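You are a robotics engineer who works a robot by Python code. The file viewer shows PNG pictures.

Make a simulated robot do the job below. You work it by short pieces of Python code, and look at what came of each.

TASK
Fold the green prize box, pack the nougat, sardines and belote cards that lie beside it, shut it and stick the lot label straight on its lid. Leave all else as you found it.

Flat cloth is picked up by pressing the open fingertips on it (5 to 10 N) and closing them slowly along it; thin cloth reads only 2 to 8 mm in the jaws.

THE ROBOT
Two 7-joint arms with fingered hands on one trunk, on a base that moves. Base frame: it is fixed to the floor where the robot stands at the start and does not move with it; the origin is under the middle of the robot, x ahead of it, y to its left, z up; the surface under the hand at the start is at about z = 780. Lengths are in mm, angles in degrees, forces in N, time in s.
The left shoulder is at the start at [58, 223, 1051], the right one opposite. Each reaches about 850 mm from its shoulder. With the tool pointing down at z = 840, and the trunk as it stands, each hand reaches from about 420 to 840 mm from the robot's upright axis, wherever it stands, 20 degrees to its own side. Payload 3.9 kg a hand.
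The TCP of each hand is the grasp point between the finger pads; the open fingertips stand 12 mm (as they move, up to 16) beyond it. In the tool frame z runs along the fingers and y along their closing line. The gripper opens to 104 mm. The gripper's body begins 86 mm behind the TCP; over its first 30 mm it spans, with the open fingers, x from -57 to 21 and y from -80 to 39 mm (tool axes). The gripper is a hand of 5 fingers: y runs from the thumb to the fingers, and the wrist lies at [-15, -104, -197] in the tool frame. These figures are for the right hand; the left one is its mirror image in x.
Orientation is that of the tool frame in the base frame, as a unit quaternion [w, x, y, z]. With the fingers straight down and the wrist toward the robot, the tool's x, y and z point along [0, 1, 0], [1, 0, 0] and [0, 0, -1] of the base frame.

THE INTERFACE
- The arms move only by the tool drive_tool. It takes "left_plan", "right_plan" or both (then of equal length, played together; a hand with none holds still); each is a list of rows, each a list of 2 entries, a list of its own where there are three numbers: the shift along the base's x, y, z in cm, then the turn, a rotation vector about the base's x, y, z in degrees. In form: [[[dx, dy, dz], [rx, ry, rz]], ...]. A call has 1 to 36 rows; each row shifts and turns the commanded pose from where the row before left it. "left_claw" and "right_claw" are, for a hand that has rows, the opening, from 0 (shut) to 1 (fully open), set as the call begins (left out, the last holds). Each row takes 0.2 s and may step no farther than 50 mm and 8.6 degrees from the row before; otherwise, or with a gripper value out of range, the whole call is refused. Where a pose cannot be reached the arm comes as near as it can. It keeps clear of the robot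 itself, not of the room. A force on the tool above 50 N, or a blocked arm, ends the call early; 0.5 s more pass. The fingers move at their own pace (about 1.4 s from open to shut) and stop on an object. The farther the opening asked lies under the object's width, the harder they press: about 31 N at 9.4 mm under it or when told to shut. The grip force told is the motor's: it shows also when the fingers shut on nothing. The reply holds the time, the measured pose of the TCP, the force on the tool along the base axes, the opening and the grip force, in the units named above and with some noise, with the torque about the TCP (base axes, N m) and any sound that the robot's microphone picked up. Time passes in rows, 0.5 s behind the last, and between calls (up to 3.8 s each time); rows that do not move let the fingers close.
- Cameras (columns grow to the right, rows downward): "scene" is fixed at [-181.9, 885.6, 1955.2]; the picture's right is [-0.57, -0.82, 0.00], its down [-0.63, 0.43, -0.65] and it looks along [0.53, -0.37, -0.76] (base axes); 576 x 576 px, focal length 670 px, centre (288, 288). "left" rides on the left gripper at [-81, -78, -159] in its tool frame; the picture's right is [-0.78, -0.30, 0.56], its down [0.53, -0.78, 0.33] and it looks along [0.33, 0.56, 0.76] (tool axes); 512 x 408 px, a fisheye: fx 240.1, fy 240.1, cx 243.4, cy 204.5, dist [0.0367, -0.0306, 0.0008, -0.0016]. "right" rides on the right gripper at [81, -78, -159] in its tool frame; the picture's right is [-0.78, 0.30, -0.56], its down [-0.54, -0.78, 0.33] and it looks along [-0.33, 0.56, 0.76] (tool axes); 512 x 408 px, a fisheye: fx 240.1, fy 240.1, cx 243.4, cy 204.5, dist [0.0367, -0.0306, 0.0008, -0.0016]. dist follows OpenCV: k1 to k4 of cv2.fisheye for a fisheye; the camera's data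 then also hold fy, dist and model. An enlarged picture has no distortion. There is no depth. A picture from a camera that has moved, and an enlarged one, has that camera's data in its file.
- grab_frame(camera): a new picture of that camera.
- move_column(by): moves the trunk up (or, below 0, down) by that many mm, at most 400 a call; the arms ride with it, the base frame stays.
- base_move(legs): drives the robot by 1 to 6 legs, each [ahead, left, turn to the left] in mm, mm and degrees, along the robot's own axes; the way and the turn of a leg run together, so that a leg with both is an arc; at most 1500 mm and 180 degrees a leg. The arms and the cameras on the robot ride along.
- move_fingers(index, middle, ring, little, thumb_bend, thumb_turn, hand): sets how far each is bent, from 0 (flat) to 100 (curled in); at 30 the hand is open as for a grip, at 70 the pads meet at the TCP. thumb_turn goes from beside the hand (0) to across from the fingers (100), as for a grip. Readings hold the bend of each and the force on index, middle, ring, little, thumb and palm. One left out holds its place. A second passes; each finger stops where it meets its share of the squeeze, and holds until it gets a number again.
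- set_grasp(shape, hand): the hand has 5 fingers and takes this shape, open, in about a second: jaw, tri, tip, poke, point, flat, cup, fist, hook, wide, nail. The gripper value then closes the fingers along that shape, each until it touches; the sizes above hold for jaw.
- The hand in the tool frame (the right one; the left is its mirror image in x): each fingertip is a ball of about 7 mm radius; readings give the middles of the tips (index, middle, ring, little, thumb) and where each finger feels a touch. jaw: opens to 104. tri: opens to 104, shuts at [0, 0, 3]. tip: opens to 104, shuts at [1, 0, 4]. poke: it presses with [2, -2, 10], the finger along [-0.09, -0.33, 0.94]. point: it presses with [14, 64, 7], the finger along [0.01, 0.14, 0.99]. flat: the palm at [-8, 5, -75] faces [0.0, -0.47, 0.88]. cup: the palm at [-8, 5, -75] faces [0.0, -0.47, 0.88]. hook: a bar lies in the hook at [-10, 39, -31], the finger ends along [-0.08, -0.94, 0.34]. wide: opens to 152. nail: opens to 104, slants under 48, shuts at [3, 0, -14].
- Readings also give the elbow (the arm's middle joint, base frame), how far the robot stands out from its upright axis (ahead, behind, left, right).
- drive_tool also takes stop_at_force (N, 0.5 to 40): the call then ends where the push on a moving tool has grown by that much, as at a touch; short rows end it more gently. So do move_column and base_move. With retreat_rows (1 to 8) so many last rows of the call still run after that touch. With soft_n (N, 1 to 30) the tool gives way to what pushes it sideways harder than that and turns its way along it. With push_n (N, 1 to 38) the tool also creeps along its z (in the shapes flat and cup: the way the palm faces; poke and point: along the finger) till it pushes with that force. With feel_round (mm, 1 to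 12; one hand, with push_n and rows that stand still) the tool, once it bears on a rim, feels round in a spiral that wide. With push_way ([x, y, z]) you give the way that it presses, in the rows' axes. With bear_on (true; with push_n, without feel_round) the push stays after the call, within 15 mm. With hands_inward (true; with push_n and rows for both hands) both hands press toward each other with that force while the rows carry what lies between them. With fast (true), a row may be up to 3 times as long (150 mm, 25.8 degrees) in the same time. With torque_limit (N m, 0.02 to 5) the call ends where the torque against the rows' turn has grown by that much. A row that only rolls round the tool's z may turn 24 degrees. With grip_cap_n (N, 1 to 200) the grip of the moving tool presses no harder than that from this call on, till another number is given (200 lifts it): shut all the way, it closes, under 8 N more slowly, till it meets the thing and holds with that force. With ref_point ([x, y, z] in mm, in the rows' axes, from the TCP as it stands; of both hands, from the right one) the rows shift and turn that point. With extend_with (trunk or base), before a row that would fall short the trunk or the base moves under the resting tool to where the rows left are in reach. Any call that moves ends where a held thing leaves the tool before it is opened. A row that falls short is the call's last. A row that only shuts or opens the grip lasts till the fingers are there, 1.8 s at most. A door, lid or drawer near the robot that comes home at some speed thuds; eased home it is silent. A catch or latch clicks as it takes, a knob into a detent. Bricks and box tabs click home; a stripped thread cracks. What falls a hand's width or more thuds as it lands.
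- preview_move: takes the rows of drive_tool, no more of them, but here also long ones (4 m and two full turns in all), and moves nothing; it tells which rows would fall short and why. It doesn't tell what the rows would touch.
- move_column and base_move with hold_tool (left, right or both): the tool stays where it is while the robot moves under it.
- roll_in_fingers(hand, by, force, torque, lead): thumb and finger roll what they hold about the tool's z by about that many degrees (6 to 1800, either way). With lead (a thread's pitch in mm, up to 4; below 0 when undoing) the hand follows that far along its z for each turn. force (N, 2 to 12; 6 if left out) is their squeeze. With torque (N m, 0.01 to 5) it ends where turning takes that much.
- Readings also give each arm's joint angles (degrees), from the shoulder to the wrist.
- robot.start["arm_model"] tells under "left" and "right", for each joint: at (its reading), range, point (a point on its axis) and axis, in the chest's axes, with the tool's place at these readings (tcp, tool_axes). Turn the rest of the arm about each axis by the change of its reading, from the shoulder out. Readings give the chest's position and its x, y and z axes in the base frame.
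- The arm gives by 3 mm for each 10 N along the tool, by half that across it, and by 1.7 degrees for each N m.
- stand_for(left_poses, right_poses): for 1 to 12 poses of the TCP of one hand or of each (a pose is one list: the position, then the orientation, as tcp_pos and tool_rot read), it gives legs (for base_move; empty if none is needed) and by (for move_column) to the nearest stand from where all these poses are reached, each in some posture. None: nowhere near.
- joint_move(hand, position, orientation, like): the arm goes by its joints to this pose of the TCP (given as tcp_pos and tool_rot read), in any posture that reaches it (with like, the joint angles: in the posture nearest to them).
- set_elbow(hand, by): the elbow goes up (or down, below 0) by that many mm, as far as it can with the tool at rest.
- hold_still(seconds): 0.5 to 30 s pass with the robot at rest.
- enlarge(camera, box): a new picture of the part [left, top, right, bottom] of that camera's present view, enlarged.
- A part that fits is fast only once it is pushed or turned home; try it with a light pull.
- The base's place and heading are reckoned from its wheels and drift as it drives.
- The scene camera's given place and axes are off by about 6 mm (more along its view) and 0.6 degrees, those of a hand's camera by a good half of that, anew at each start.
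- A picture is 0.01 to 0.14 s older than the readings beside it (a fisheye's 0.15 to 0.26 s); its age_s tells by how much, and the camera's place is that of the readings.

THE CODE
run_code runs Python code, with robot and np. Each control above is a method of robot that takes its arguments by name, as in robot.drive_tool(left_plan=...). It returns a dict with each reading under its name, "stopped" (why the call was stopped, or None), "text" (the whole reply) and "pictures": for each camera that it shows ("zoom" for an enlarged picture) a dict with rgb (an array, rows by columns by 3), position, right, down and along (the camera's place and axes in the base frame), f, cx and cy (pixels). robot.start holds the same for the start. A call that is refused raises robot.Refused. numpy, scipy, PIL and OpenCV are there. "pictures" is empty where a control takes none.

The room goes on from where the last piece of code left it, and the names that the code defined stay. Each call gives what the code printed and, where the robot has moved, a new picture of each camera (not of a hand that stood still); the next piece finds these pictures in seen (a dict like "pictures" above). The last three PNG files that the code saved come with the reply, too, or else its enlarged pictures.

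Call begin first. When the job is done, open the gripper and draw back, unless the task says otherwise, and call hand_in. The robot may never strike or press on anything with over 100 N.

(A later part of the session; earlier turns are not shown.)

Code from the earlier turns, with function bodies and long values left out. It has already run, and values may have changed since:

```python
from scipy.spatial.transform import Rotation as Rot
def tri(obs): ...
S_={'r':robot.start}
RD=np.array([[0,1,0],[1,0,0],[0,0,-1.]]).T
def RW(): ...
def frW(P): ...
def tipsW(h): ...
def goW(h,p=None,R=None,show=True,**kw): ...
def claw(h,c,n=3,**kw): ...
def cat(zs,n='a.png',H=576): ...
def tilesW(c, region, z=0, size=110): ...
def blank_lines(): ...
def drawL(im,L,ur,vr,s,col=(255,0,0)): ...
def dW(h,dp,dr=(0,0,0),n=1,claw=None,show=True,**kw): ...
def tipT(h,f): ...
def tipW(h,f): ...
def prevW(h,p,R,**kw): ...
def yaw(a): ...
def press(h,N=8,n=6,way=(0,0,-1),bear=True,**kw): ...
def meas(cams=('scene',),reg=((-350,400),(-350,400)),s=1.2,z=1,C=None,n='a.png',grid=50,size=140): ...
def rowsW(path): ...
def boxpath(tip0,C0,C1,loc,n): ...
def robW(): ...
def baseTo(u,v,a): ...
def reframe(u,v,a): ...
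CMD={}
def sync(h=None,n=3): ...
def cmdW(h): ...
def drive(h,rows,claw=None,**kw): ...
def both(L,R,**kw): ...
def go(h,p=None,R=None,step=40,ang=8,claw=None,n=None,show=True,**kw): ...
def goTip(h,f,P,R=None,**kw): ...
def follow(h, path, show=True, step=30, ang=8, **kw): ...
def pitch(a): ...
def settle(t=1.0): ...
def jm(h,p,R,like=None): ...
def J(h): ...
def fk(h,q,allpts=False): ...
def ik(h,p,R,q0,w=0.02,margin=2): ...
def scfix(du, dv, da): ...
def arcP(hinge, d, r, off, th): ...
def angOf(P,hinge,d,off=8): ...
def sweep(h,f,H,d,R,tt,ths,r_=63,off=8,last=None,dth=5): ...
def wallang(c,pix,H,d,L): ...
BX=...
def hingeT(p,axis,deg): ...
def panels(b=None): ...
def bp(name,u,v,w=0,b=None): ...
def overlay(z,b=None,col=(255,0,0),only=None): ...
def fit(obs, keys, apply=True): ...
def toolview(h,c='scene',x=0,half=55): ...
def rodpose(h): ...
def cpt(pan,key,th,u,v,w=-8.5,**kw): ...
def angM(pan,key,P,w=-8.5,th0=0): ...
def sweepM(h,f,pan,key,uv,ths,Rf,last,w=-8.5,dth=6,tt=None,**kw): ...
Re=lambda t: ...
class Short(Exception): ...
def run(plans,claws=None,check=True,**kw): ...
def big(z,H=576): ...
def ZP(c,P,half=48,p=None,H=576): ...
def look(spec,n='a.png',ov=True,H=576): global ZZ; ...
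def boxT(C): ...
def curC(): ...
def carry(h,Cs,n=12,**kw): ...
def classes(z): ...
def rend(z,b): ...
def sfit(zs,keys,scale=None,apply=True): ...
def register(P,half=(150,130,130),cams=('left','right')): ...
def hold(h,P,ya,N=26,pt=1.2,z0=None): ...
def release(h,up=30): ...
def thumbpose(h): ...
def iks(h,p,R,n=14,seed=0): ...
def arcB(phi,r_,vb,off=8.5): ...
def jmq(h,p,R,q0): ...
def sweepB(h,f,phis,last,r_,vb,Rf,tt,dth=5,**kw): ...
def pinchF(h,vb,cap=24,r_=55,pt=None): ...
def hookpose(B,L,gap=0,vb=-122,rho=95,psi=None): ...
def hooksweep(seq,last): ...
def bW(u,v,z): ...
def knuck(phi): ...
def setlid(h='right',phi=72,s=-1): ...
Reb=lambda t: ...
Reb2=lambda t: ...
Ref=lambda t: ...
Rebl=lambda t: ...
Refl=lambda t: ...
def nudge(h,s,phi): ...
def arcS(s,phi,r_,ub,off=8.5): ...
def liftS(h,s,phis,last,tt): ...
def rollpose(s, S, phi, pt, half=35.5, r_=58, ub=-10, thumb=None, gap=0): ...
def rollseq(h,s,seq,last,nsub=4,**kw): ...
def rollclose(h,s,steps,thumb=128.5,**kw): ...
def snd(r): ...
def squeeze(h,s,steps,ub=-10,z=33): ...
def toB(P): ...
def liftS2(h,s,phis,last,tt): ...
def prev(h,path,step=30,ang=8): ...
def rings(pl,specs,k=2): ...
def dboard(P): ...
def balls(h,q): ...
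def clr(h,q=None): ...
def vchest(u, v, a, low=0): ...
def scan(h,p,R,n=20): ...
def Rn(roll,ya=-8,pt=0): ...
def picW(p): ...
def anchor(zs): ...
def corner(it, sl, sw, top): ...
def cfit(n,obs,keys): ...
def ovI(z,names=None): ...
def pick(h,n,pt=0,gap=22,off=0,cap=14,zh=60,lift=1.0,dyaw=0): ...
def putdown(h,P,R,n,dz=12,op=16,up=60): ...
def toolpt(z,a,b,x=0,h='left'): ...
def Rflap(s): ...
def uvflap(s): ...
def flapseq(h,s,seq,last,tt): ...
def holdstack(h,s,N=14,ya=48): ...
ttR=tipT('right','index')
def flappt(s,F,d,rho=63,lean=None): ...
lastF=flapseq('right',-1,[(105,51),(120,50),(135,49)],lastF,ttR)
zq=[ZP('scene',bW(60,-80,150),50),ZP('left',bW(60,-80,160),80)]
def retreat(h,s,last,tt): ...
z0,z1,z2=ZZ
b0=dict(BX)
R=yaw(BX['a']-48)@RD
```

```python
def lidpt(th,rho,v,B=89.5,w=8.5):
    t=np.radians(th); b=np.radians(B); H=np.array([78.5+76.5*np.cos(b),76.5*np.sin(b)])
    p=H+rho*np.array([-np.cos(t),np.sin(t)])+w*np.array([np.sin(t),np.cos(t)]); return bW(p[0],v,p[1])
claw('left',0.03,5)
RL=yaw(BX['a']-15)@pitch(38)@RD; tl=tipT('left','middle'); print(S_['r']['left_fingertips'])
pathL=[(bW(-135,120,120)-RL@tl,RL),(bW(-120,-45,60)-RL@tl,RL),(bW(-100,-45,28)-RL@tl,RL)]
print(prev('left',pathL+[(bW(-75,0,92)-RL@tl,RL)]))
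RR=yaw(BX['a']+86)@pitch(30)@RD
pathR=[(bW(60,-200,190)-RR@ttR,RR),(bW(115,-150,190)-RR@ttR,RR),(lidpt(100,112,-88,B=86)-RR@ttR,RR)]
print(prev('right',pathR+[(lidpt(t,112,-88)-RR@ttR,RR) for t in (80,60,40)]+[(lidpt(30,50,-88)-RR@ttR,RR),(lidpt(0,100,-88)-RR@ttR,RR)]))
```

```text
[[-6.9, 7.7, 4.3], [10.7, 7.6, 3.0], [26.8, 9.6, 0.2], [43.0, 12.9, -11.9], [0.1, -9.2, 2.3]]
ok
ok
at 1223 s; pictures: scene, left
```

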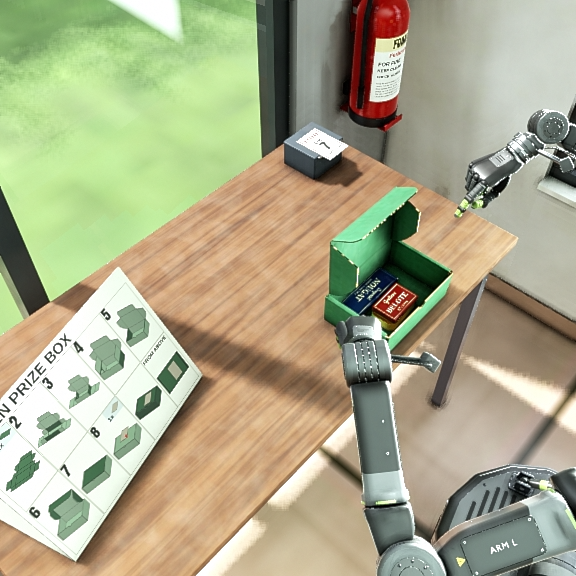

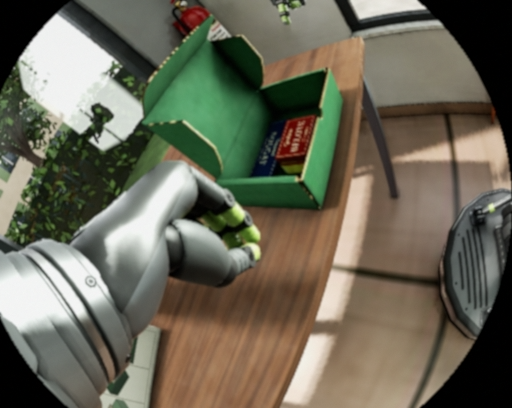

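```python
RL=yaw(BX['a']-5)@pitch(38)@RD
follow('left',[(bW(-135,120,120)-RL@tl,RL),(bW(-120,-45,60)-RL@tl,RL),(bW(-100,-45,28)-RL@tl,RL)],step=22,show=False); J('left')
goW('left',bW(-91,-45,28)-RL@tl,RL,step=3); print([toB(t).round(1).tolist() for t in tipsW('left')])
follow('right',pathR,step=22); J('right')
def lidseq(seq,last,v=-88):
    for cur in seq:
        n=max(2,int(abs(cur[0]-last[0])/4),int(abs(cur[1]-last[1])/10)); path=[]
        for t in np.linspace(0,1,n+1)[1:]:
            th,rho=np.array(last)*(1-t)+np.array(cur)*t; path.append((lidpt(th,rho,v)-RR@ttR,RR))
        last=cur; r=follow('right',path,show=False)
        print(cur,r['right_finger forces'],(RW().T@np.array(r['right_wrist_force'])).round(1),'| l',r['left_finger forces'],(RW().T@np.array(r['left_wrist_force'])).round(1),r['stopped'] or '',snd(r))
        if r['stopped']: break
    return last
lastL=lidseq([(90,112),(80,112),(70,112)],(101,112))
BX.update(B=89.5,L=180-70-89.5)
look([('scene',bW(0,0,100),100),('left',bW(30,-60,100),150),('right',bW(30,-100,100),130)],n='b.png',ov=True)
```

```text
j left [50.0, -0.3, -83.8, 110.7, -29.6, -87.7, 69.1] elbow [-373.  279.   28.]
t=1228.4 stop=None
  l p=[-126.8, -39.7, 25.6] rot=[-1.3, -38.0, -3.7] F=[-1.5, -0.8, -0.1] op=3.4 ff=[0.0, 1.5, 0.1, 0.0, 0.0, 0.1]
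[[-92.7, -60.7, 27.0], [-92.0, -42.6, 28.6], [-90.9, -27.0, 31.3], [-94.4, -10.4, 42.9], [-106.7, -52.5, 18.1]]
t=1231.6 stop=None
  r p=[97.5, -124.7, 152.2] rot=[22.5, -23.7, 84.7] F=[-1.0, -0.2, 0.0] op=0.0 ff=[0.0, 0.1, 0.0, 0.0, 0.0, 0.0]
  j right [76.3, 37.8, -24.9, 46.8, 105.7, -92.1, -70.1] elbow [-190. -314.  194.]
(90, 112) [0.4, 0.0, 0.0, 0.0, 0.1, 0.1] [0.3 0.  0.4] | l [0.0, 0.7, 0.0, 0.0, 0.1, 0.0] [-0.  -0.2  0. ]  []
(80, 112) [1.2, 0.0, 0.0, 0.1, 0.1, 0.0] [ 1.8 -0.1  0. ] | l [0.0, 1.3, 0.0, 0.0, 0.0, 0.1] [-0.9  0.5 -0.3]  []
(70, 112) [2.4, 0.0, 0.0, 0.1, 0.1, 0.1] [ 2.1 -1.1 -0.4] | l [0.1, 2.9, 0.0, 0.1, 0.0, 0.1] [-2.6  0.5  0.3]  []
at 1234 s; pictures: scene, right, left, b.png
```

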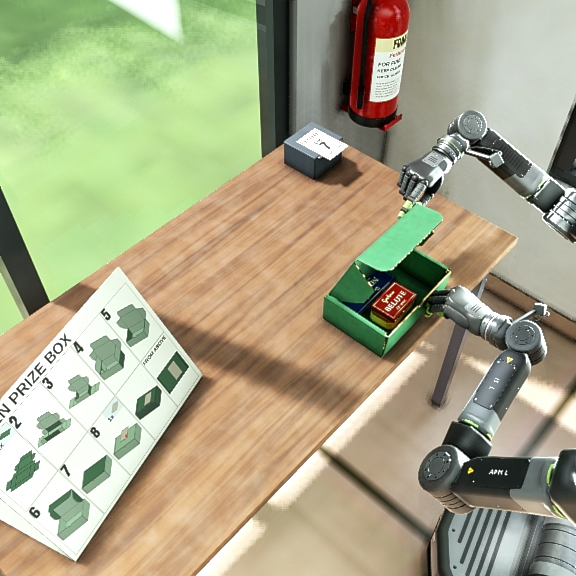

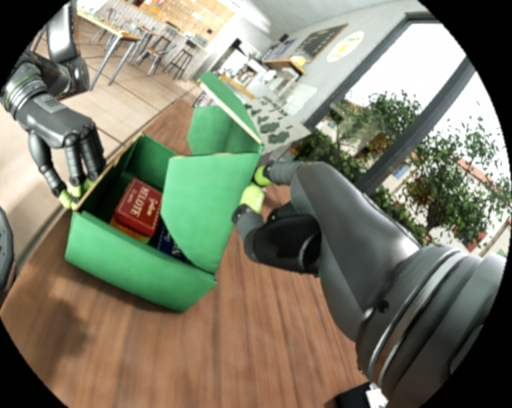

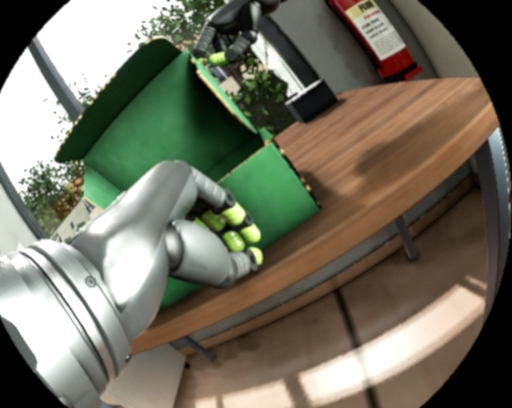

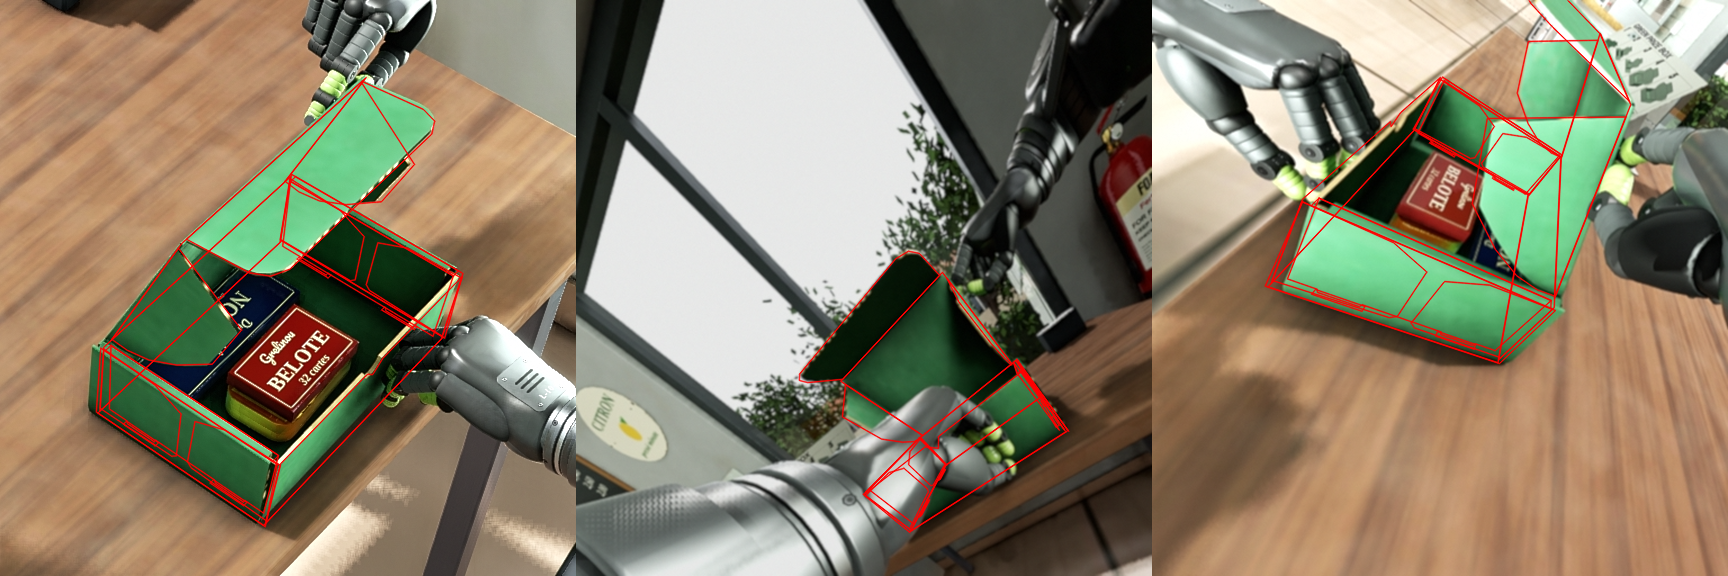

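```python
sfit([ZZ[0],ZZ[2]],['u','v','a','B','L'],scale=(3,1.5))
th=180-BX['B']-BX['L']; print(th, toB(tipW('right','index')).round(1), toB(lidpt(th,112,-88)).round(1))
lastL=lidseq([(60,112),(50,110),(42,108)],(th,112))
BX.update(B=90,L=180-42-90)
look([('scene',bW(0,0,100),90),('left',bW(0,-60,100),130),('right',bW(0,-100,100),130)],n='b.png',ov=True)
```

```text
{'u': -21.4, 'v': 15.8, 'a': 1.5, 'B': 90.8, 'L': 20.1} miss 18516.0
69.11557146068918 [ 44.7 -87.7 182.4] [ 47.2 -88.  185.2]
(60, 112) [2.7, 0.0, 0.0, 0.0, 0.0, 0.1] [ 2.2 -0.8  0.8] | l [0.1, 2.5, 0.1, 0.1, 0.1, 0.0] [-2.6 -1.   0. ]  []
(50, 110) [2.5, 0.0, 0.1, 0.0, 0.0, 0.0] [ 2.9 -0.2  1.5] | l [0.0, 3.1, 0.0, 0.0, 0.1, 0.1] [-3.5 -0.  -0.2]  []
(42, 108) [2.5, 0.0, 0.0, 0.0, 0.0, 0.0] [ 1.9 -1.8  2.2] | l [0.0, 3.1, 0.0, 0.0, 0.0, 0.1] [-2.9  0.1 -0.2]  []
at 1237 s; pictures: scene, right, b.png
```

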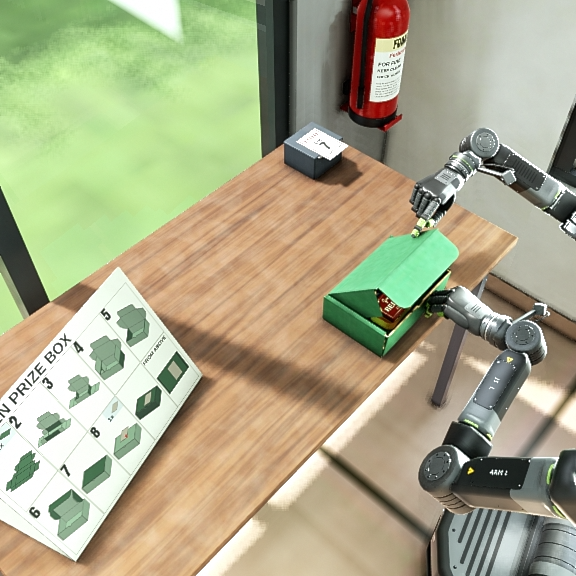

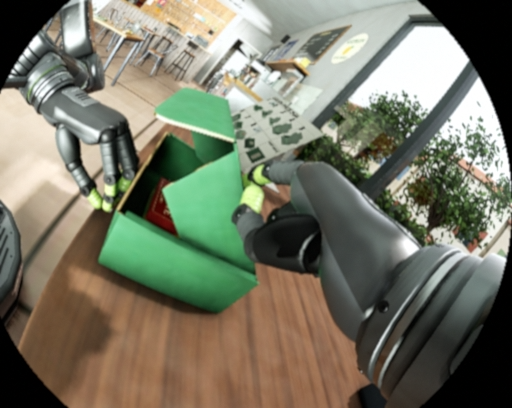

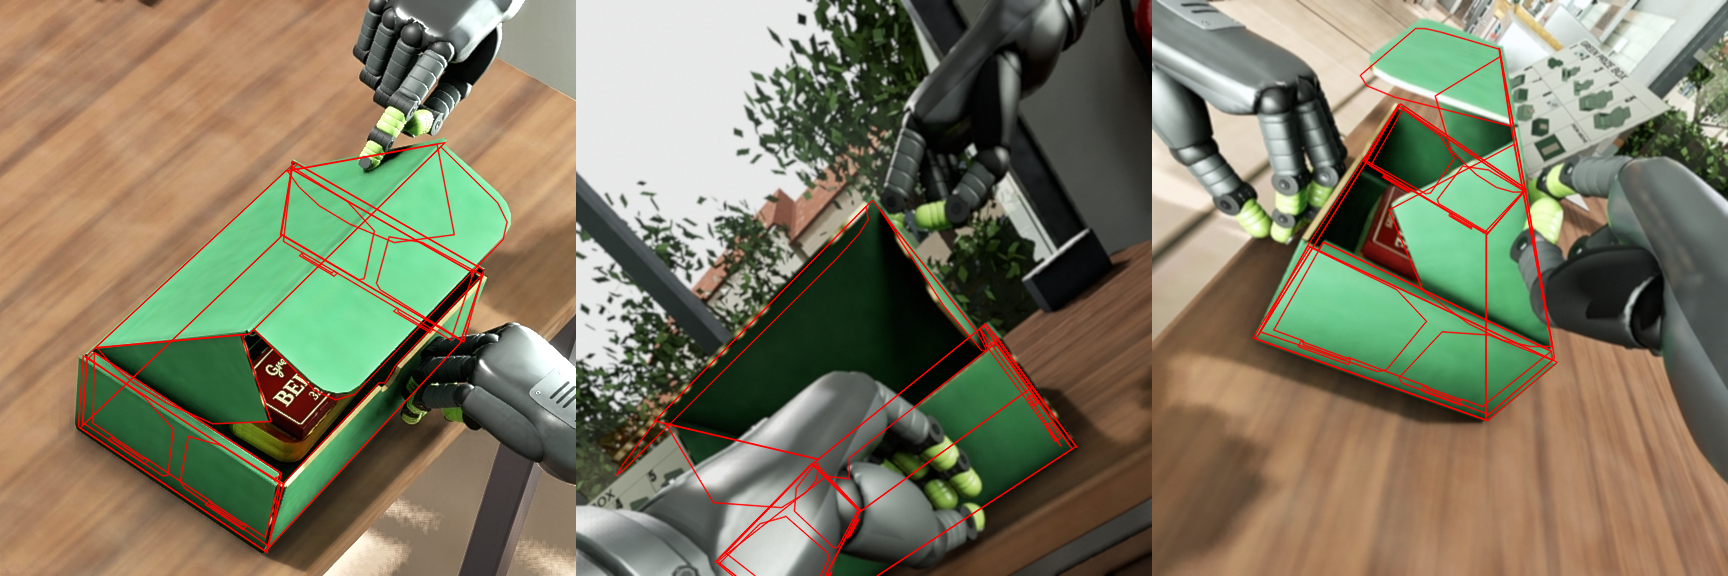

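```python
lastL=lidseq([(34,105),(32,75),(30,47)],lastL)
BX.update(B=90,L=180-33-90,T=62)
look([('scene',bW(0,0,100),90),('left',bW(-30,-60,100),130),('right',bW(0,-100,100),130)],n='b.png',ov=False)
sfit([ZZ[0],ZZ[2]],['u','v','a','L','T'],scale=(3,1.5)); print(180-BX['B']-BX['L'])
cat([overlay(z) for z in ZZ],'b.png')
```

```text
(34, 105) [2.2, 0.0, 0.1, 0.0, 0.0, 0.0] [ 0.3 -0.3  1.9] | l [0.1, 2.5, 0.0, 0.1, 0.0, 0.0] [-2.1  0.9 -0.3]  []
(32, 75) [2.9, 0.0, 0.1, 0.0, 0.0, 0.0] [-0.5  1.   3. ] | l [0.1, 2.1, 0.0, 0.1, 0.0, 0.1] [-1.9 -1.1 -0.5]  []
(30, 47) [3.7, 0.1, 0.1, 0.1, 0.0, 0.0] [-0.1 -0.6  4.2] | l [0.0, 2.1, 0.0, 0.0, 0.0, 0.0] [-1.3 -0.5 -0.2]  []
{'u': -20.2, 'v': 16.0, 'a': 1.6, 'L': 57.5, 'T': 62.4} miss 10678.0
32.52933624877271
at 1240 s; pictures: scene, right, b.png
```

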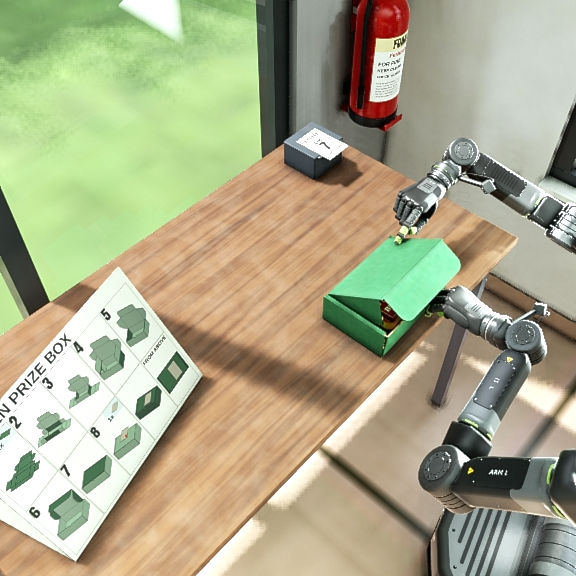

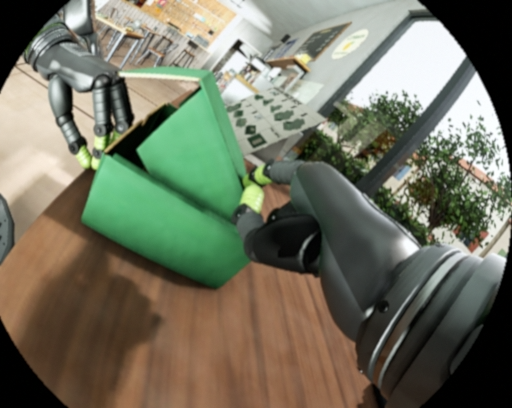

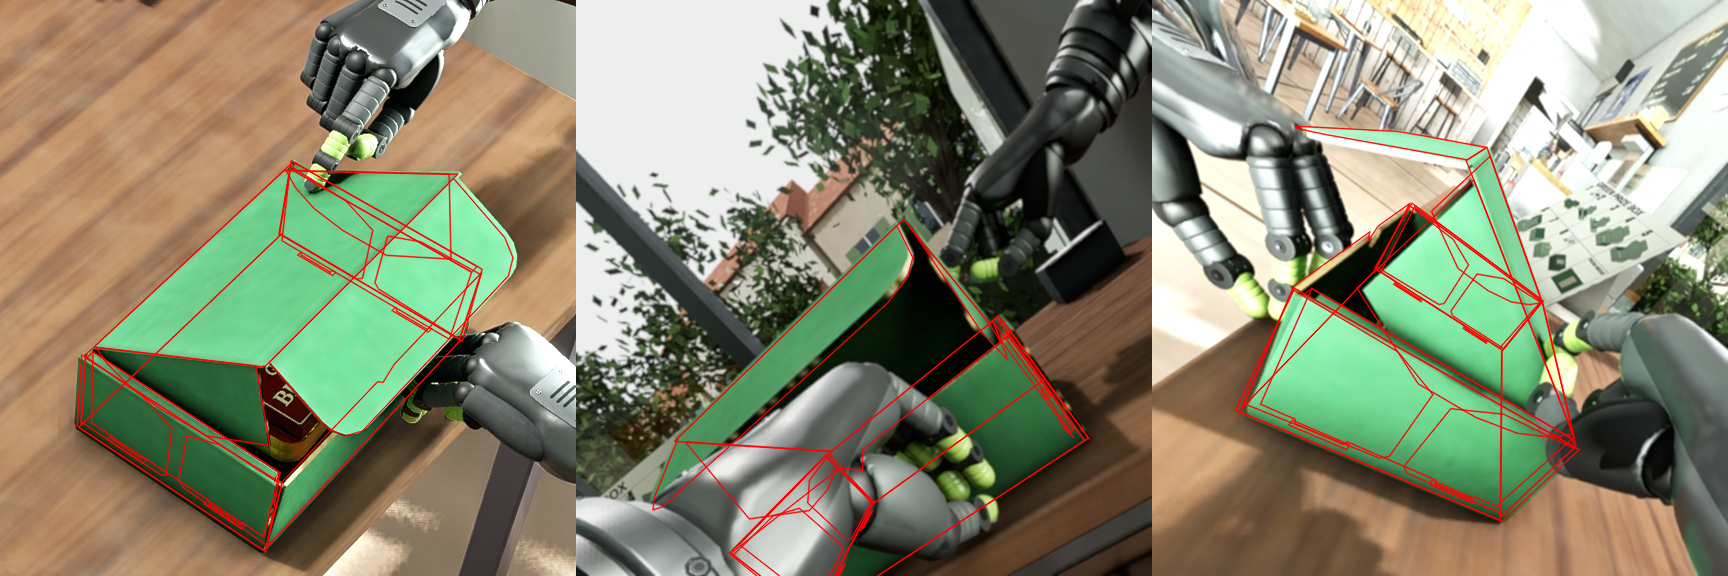

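```python
def tuckpt(th,T,r_,v=-55,B=90,w=8.5):
    t=np.radians(th); b=np.radians(B); H=np.array([78.5+76.5*np.cos(b),76.5*np.sin(b)]); K=H+153*np.array([-np.cos(t),np.sin(t)])
    ph=np.radians(th+90-T); p=K+r_*np.array([-np.sin(ph),-np.cos(ph)])+w*np.array([-np.cos(ph),np.sin(ph)]); return bW(p[0],v,p[1])
def RT(th,T): return yaw(BX['a']-3)@pitch(float(np.interp(th+90-T,[13,60],[45,22])))@RD
def tuckseq(seq,last):
    for cur in seq:
        path=[]
        for t in (1/3,2/3,1):
            th,T,r_=np.array(last)*(1-t)+np.array(cur)*t; path.append((tuckpt(th,T,r_)-RT(th,T)@tl,RT(th,T)))
        last=cur; r=follow('left',path,show=False)
        print(cur,r['left_finger forces'],(RW().T@np.array(r['left_wrist_force'])).round(1),'| r',r['right_finger forces'],(RW().T@np.array(r['right_wrist_force'])).round(1),r['stopped'] or '',snd(r))
        if r['stopped']: break
    return last
R0_=RT(32.5,62)
pth=[(bW(-140,-45,30)-RL@tl,RL),(bW(-150,-50,90)-R0_@tl,R0_),(bW(-140,-55,160)-R0_@tl,R0_),(tuckpt(32.5,50,58)-R0_@tl,R0_)]
print(prev('left',pth+[(tuckpt(*a)-RT(*a[:2])@tl,RT(*a[:2])) for a in [(32.5,80,58),(32,98,58),(27,104,55)]]))
follow('left',pth,step=18); J('left')
lastT=tuckseq([(32.5,65,58),(32.5,76,58),(32.5,87,58)],(32.5,50,58))
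BX['T']=86
look([('scene',bW(0,0,100),90),('left',bW(-70,-60,110),110),('right',bW(-30,-100,100),120)],n='b.png',ov=True)
```

```text
ok
t=1243.0 stop=None
  l p=[-136.1, -52.0, 147.8] rot=[-0.3, -21.9, -1.3] F=[0.3, 0.1, 0.0] op=2.8 ff=[0.0, 0.0, 0.1, 0.0, 0.0, 0.0]
  j left [88.8, -8.1, -79.8, 109.9, 22.6, -106.9, 83.2] elbow [-262.  259.  219.]
(32.5, 65, 58) [0.5, 0.1, 0.1, 0.0, 0.0, 0.0] [-0.8  0.3  1.8] | r [2.7, 0.0, 0.0, 0.0, 0.0, 0.0] [0.4 1.  2.5]  []
(32.5, 76, 58) [1.3, 0.0, 0.0, 0.1, 0.0, 0.0] [-1.7  0.1 -0.3] | r [1.5, 0.0, 0.0, 0.1, 0.0, 0.0] [0.5 0.8 1.9]  []
(32.5, 87, 58) [2.0, 0.2, 0.0, 0.0, 0.0, 0.1] [-2.7  1.3  1.6] | r [0.5, 0.1, 0.0, 0.0, 0.0, 0.0] [-0.5 -0.2  0.3]  []
at 1246 s; pictures: scene, right, left, b.png
```

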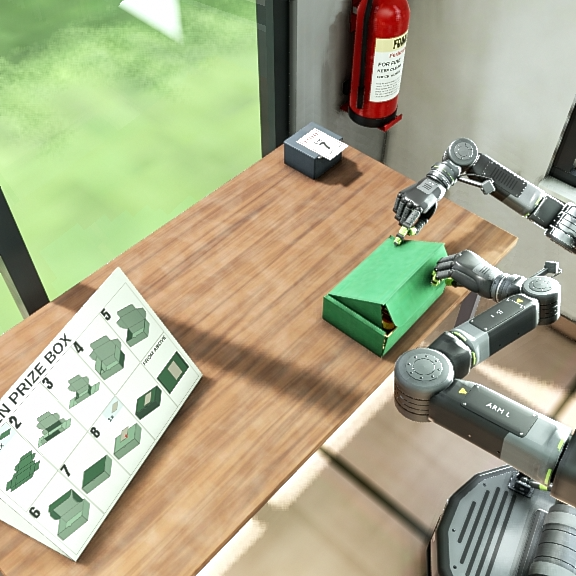

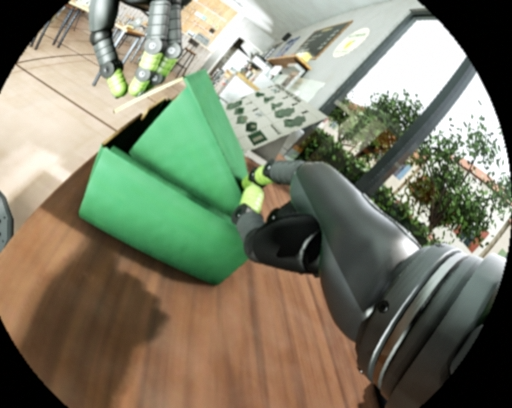

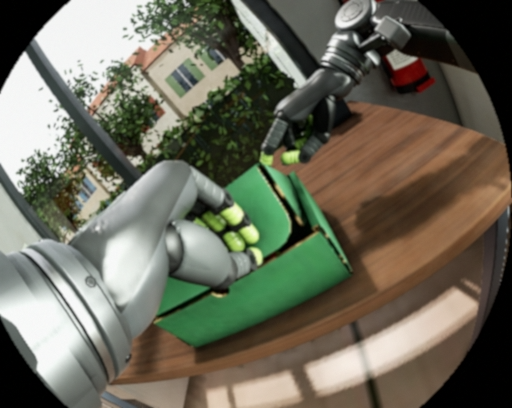

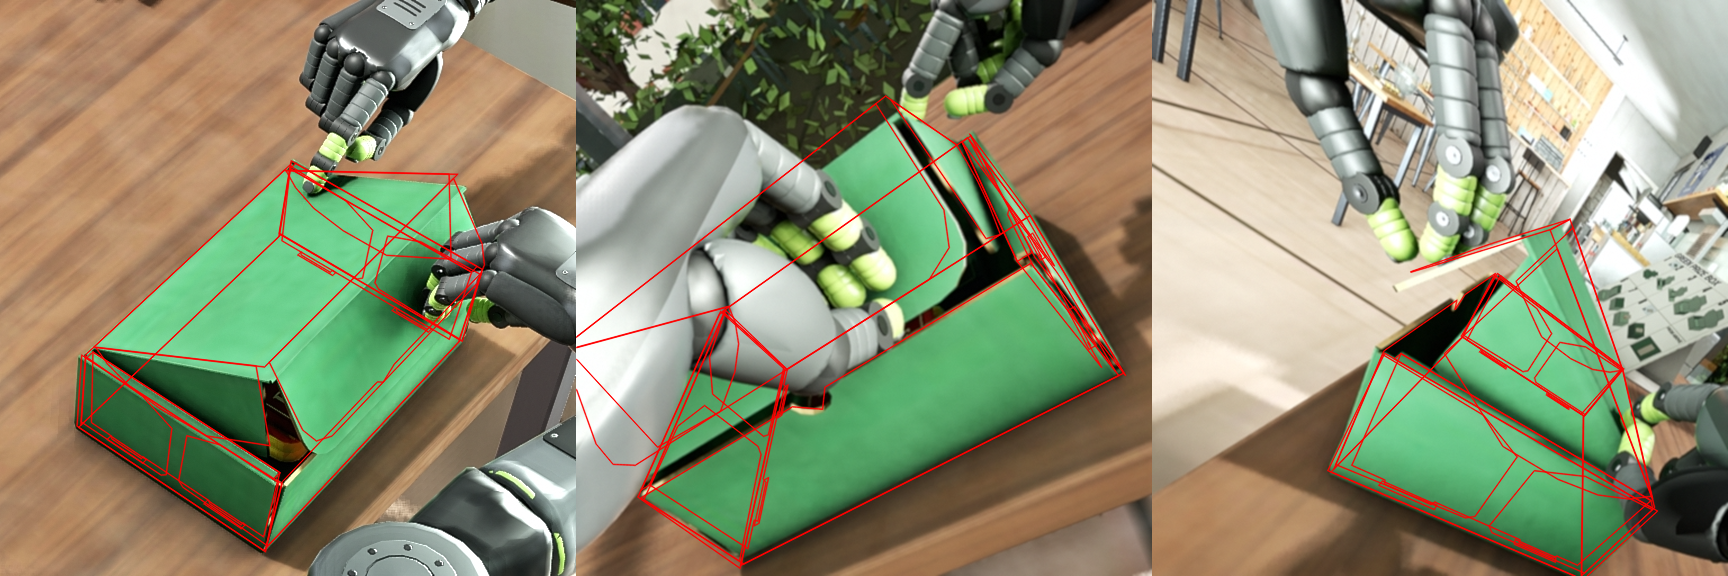

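```python
print(toB(tipW('left','middle')).round(1),toB(tuckpt(29.5,82,52)).round(1))
lastT=tuckseq([(31,90,53),(31,97,50)],lastT)
BX.update(T=96,L=180-31-90)
look([('scene',bW(0,0,100),90),('left',bW(-70,-60,100),100),('right',bW(-50,-100,100),90)],n='b.png',ov=True)
```

```text
[-90.  -53.1 113.8] [-93.1 -55.  116.8]
(31, 90, 53) [2.1, 0.1, 0.0, 0.1, 0.0, 0.1] [-1.1 -0.9  1. ] | r [0.6, 0.0, 0.0, 0.0, 0.0, 0.1] [ 1.1 -0.9  1. ]  []
(31, 97, 50) [2.6, 0.6, 0.0, 0.1, 0.0, 0.0] [-2.3 -0.9  0.9] | r [1.4, 0.0, 0.0, 0.0, 0.0, 0.0] [ 1.2 -0.5  0.9]  []
at 1249 s; pictures: scene, left, b.png
```

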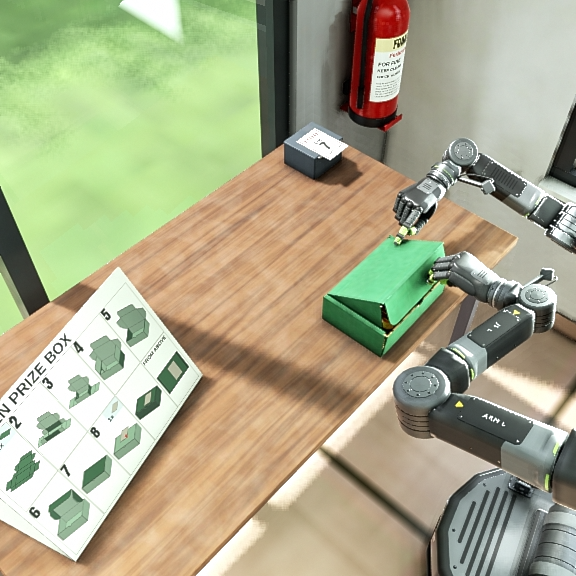

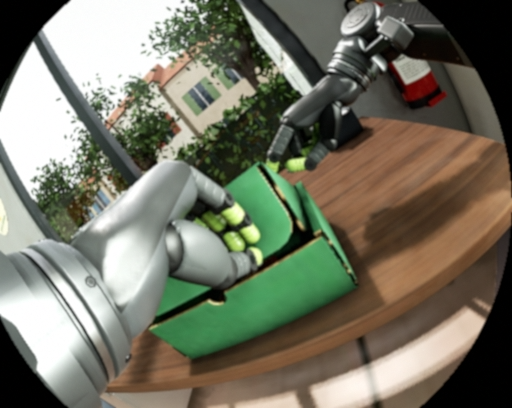

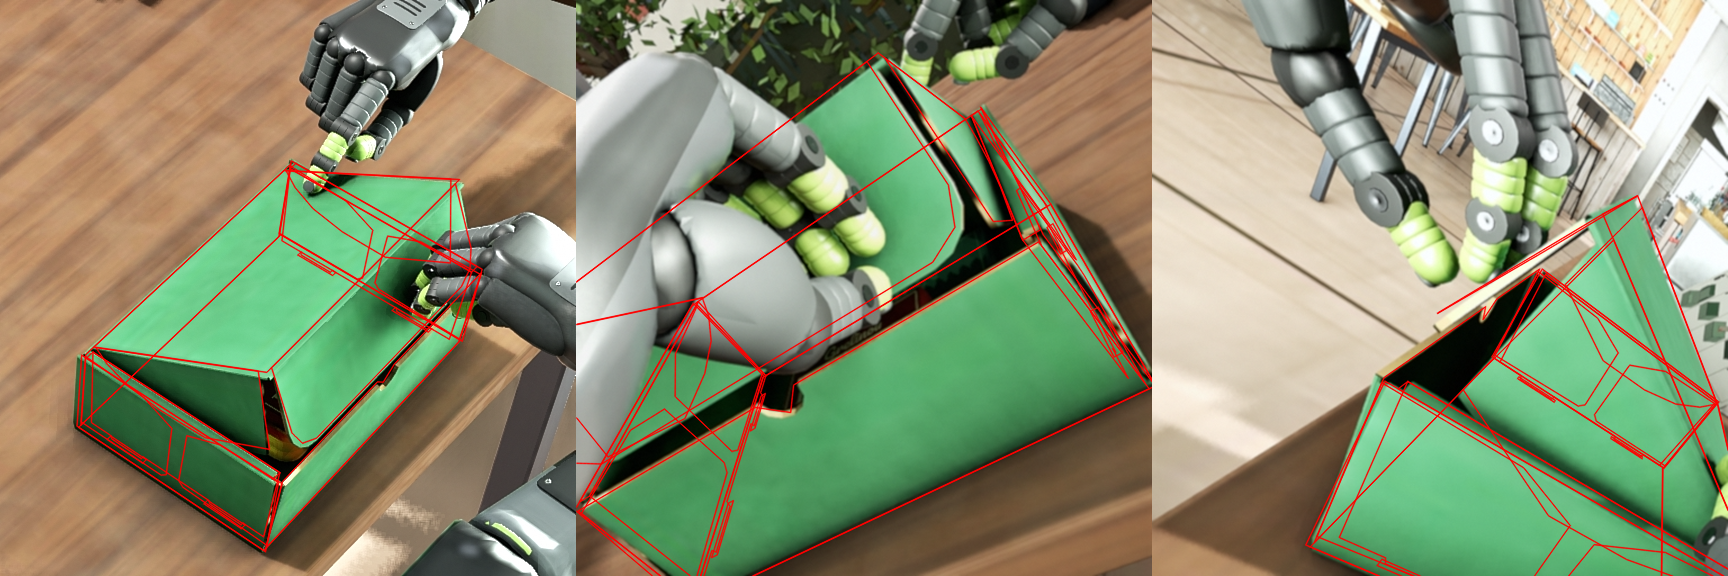

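```python
lastT=tuckseq([(30.5,104.5,49)],lastT)
BX.update(T=103,L=180-30-90)
look([('scene',bW(-75,60,85),35),('left',bW(-75,-90,85),50),('right',bW(-75,-100,90),45)],n='b.png',ov=False)
cat([overlay(z) for z in ZZ],'a.png')
```

```text
(30.5, 104.5, 49) [2.2, 1.5, 0.0, 0.0, 0.1, 0.0] [-3.1  0.7  2.1] | r [1.5, 0.1, 0.0, 0.1, 0.0, 0.0] [1.  0.1 0.4]  []
at 1250 s; pictures: scene, right, left, b.png, a.png
```

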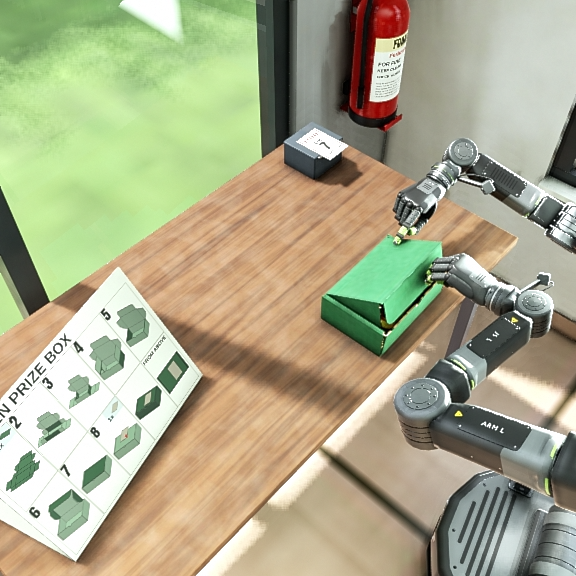

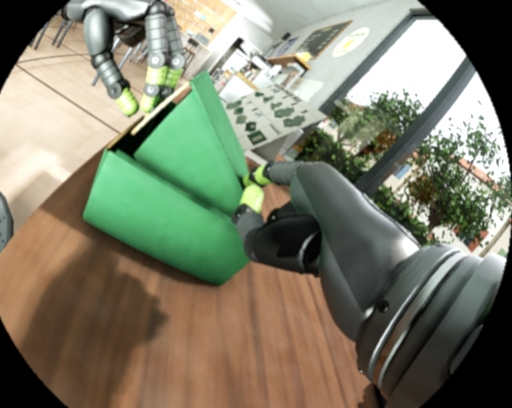

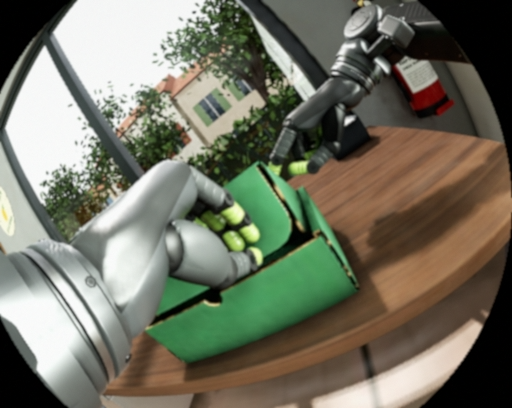

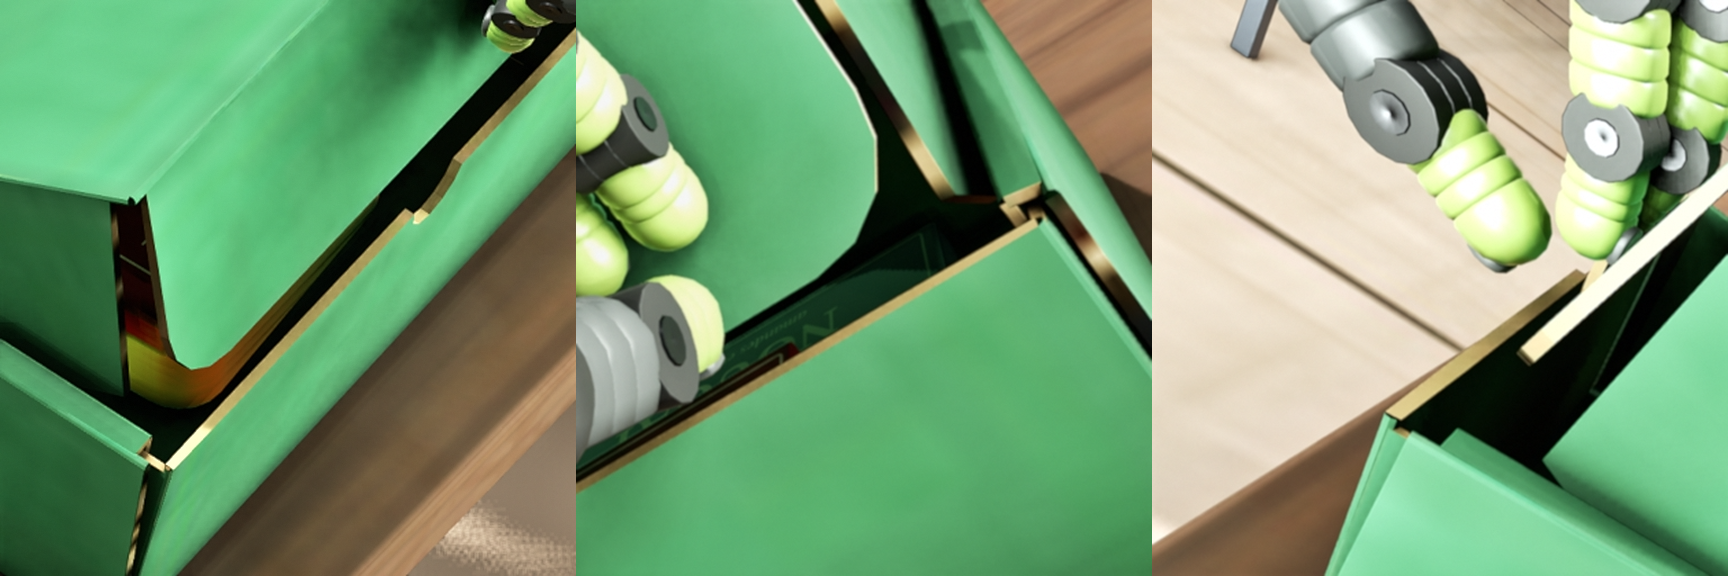

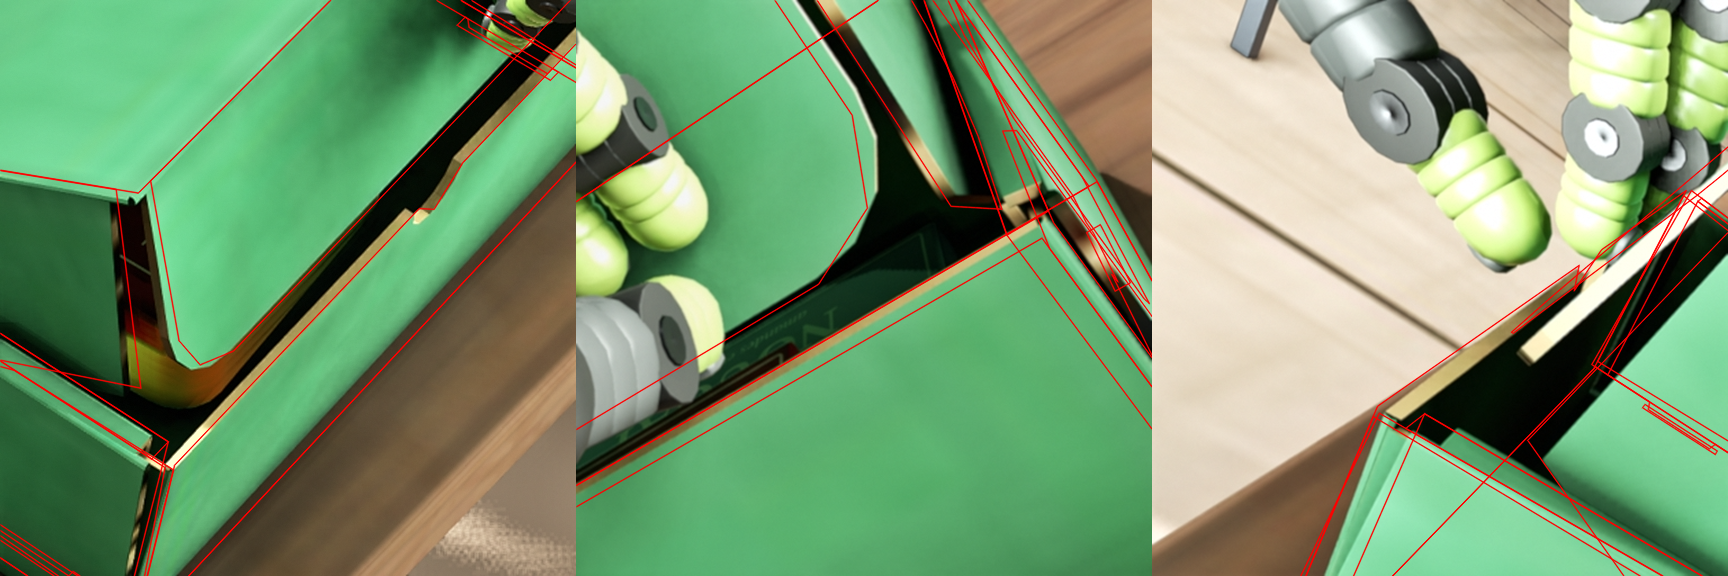

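```python
z0,z1,z2=ZZ
obs=[(z0,168,467,'F',-155,117.5),(z0,409,213,'F',-155,10),(z0,457,160,'F',-155,-10),(z0,227,353,'T',379,85),(z0,190,368,'T',373,98),(z0,168,350,'T',360,104),(z0,143,198,'T',308,104),
     (z1,1040-576,222,'F',-155,-117.5),(z1,815-576,280,'T',379,-85),(z1,858-576,243,'T',373,-98),(z1,877-576,190,'T',360,-104),
     (z2,1392-1152,416,'F',-155,-117.5),(z2,1525-1152,358,'T',379,-85),(z2,1578-1152,272,'F',-155,-10)]
fit(obs,['u','v','a','L','T'])
print('tip',toB(bp('T',379,0,0)).round(1),'wall',toB(bp('F',-155,50,0)).round(1),'theta',180-BX['B']-BX['L'])
print(tri([(z1,1040-576,222),(z2,1392-1152,416)]),tri([(z1,815-576,280),(z2,1525-1152,358)]))
```

```text
{'u': -18.7, 'v': 17.3, 'a': 1.5, 'L': 61.6, 'T': 103.6} res [0.7 1.2 1.  2.5 1.8 0.5 1.2 2.7 4.2 3.5 8.1 1.1 1.6 2.2]
tip [-74.2   0.   81.5] wall [-81.2  50.   77.5] theta 28.36196333100363
(array([ -95.50165725, -104.57137125,   78.14989201]), [np.float64(0.30724711802886606), np.float64(0.3072471180288946)]) (array([-88.88478617, -70.16844855,  84.10943966]), [np.float64(1.2386675061116188), np.float64(1.238667506111565)])
at 1250 s; pictures: none, as the robot has not moved
```

```python
def bothto(tl_,tr_,n=4,**kw):
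    rows={}
    for h,(p,R) in (('left',tl_),('right',tr_)):
        p0,R0=CMD[h]; p1,R1=frW(p),RW()@R
        rows[h]=[[((p1-p0)/n/10).tolist(),(np.degrees(Rot.from_matrix(R1@R0.T).as_rotvec())/n).tolist()]]*n
    r=run(rows,**kw); print(r['left_finger forces'],(RW().T@np.array(r['left_wrist_force'])).round(1),'| r',r['right_finger forces'],(RW().T@np.array(r['right_wrist_force'])).round(1),r['stopped'] or '',snd(r)); return r
for a,b in [((27,103,48),(25.5,47)),((23.5,102,45),(21,47))]:
    bothto((tuckpt(*a)-RT(*a[:2])@tl,RT(*a[:2])),(lidpt(*b,-88)-RR@ttR,RR))
BX.update(T=102,L=180-23-90)
look([('scene',bW(-75,60,85),35),('left',bW(-75,-90,85),50),('right',bW(-75,-100,90),45)],n='b.png',ov=False)
```

```text
[0.7, 2.6, 0.0, 0.0, 0.0, 0.0] [-3.3  0.   0.4] | r [3.6, 0.0, 0.0, 0.0, 0.1, 0.0] [ 0.7 -1.2  3.6]  []
[0.0, 3.8, 0.1, 0.0, 0.0, 0.0] [-3.  -0.8  0.8] | r [3.6, 0.0, 0.0, 0.1, 0.0, 0.0] [ 0.2 -1.7  3.3]  []
at 1253 s; pictures: scene, right, left, b.png
```

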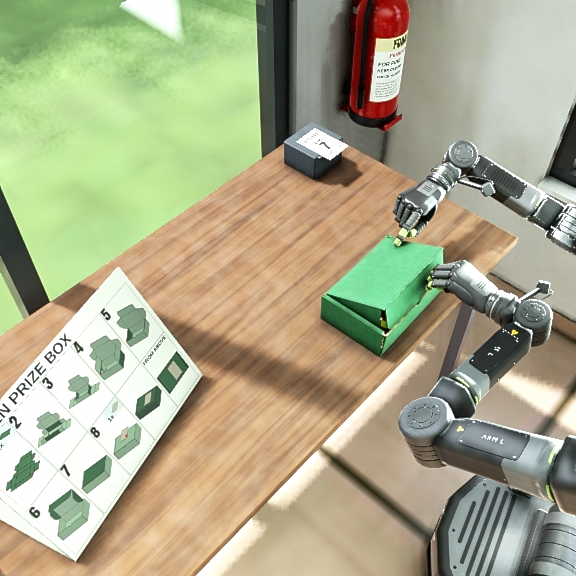

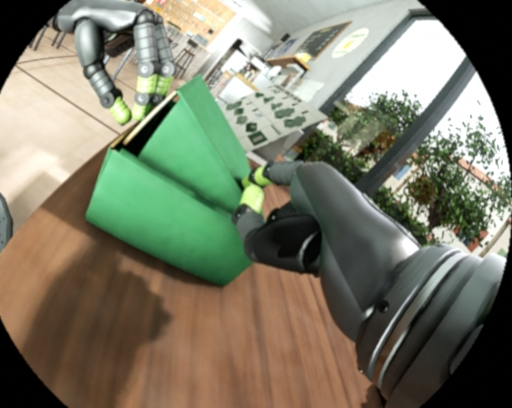

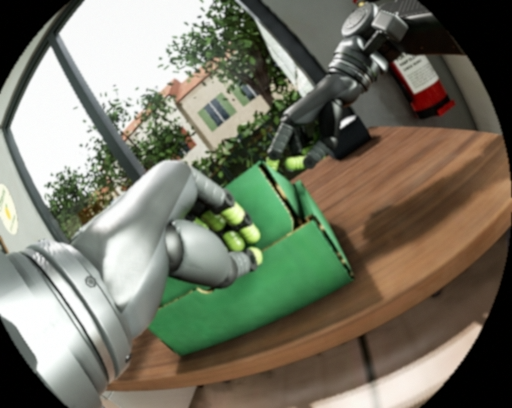

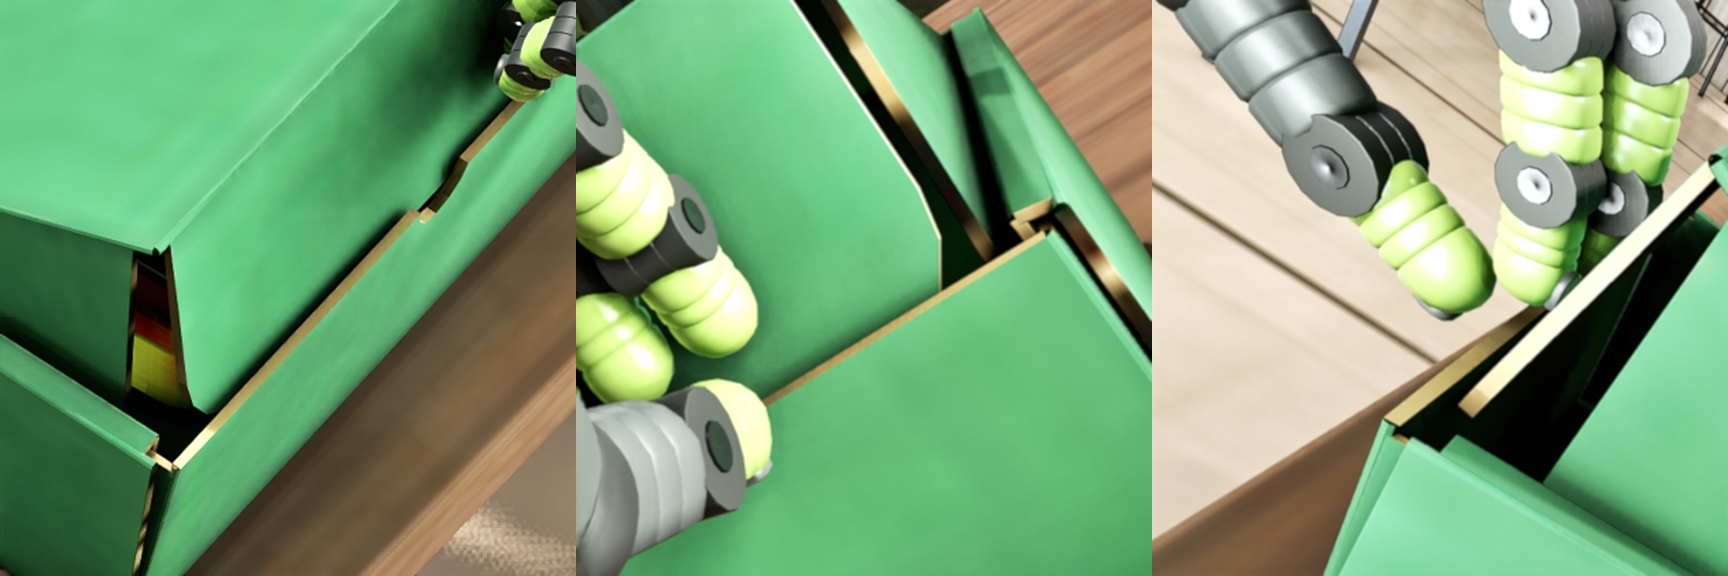

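```python
a=(20,98,38)
bothto((tuckpt(*a)-RT(23.5,102)@tl,RT(23.5,102)),(lidpt(17,47,-88)-RR@ttR,RR))
bothto((bW(-100,-55,100)-RT(23.5,102)@tl,RT(23.5,102)),(lidpt(15,47,-88)-RR@ttR,RR),n=5)
look([('scene',bW(-40,0,70),80),('left',bW(-75,-90,85),60),('right',bW(-75,-100,80),60)],n='b.png',ov=False)
```

```text
[0.1, 2.7, 0.0, 0.0, 0.1, 0.0] [-2.8  0.  -0.2] | r [4.6, 0.1, 0.0, 0.0, 0.0, 0.1] [ 2.1 -1.3  4.5]  []
[0.0, 0.0, 0.1, 0.0, 0.0, 0.0] [ 0.2 -0.3  0.6] | r [4.6, 0.0, 0.1, 0.0, 0.1, 0.0] [ 1.8 -0.7  3.9]  []
at 1255 s; pictures: scene, right, left, b.png
```

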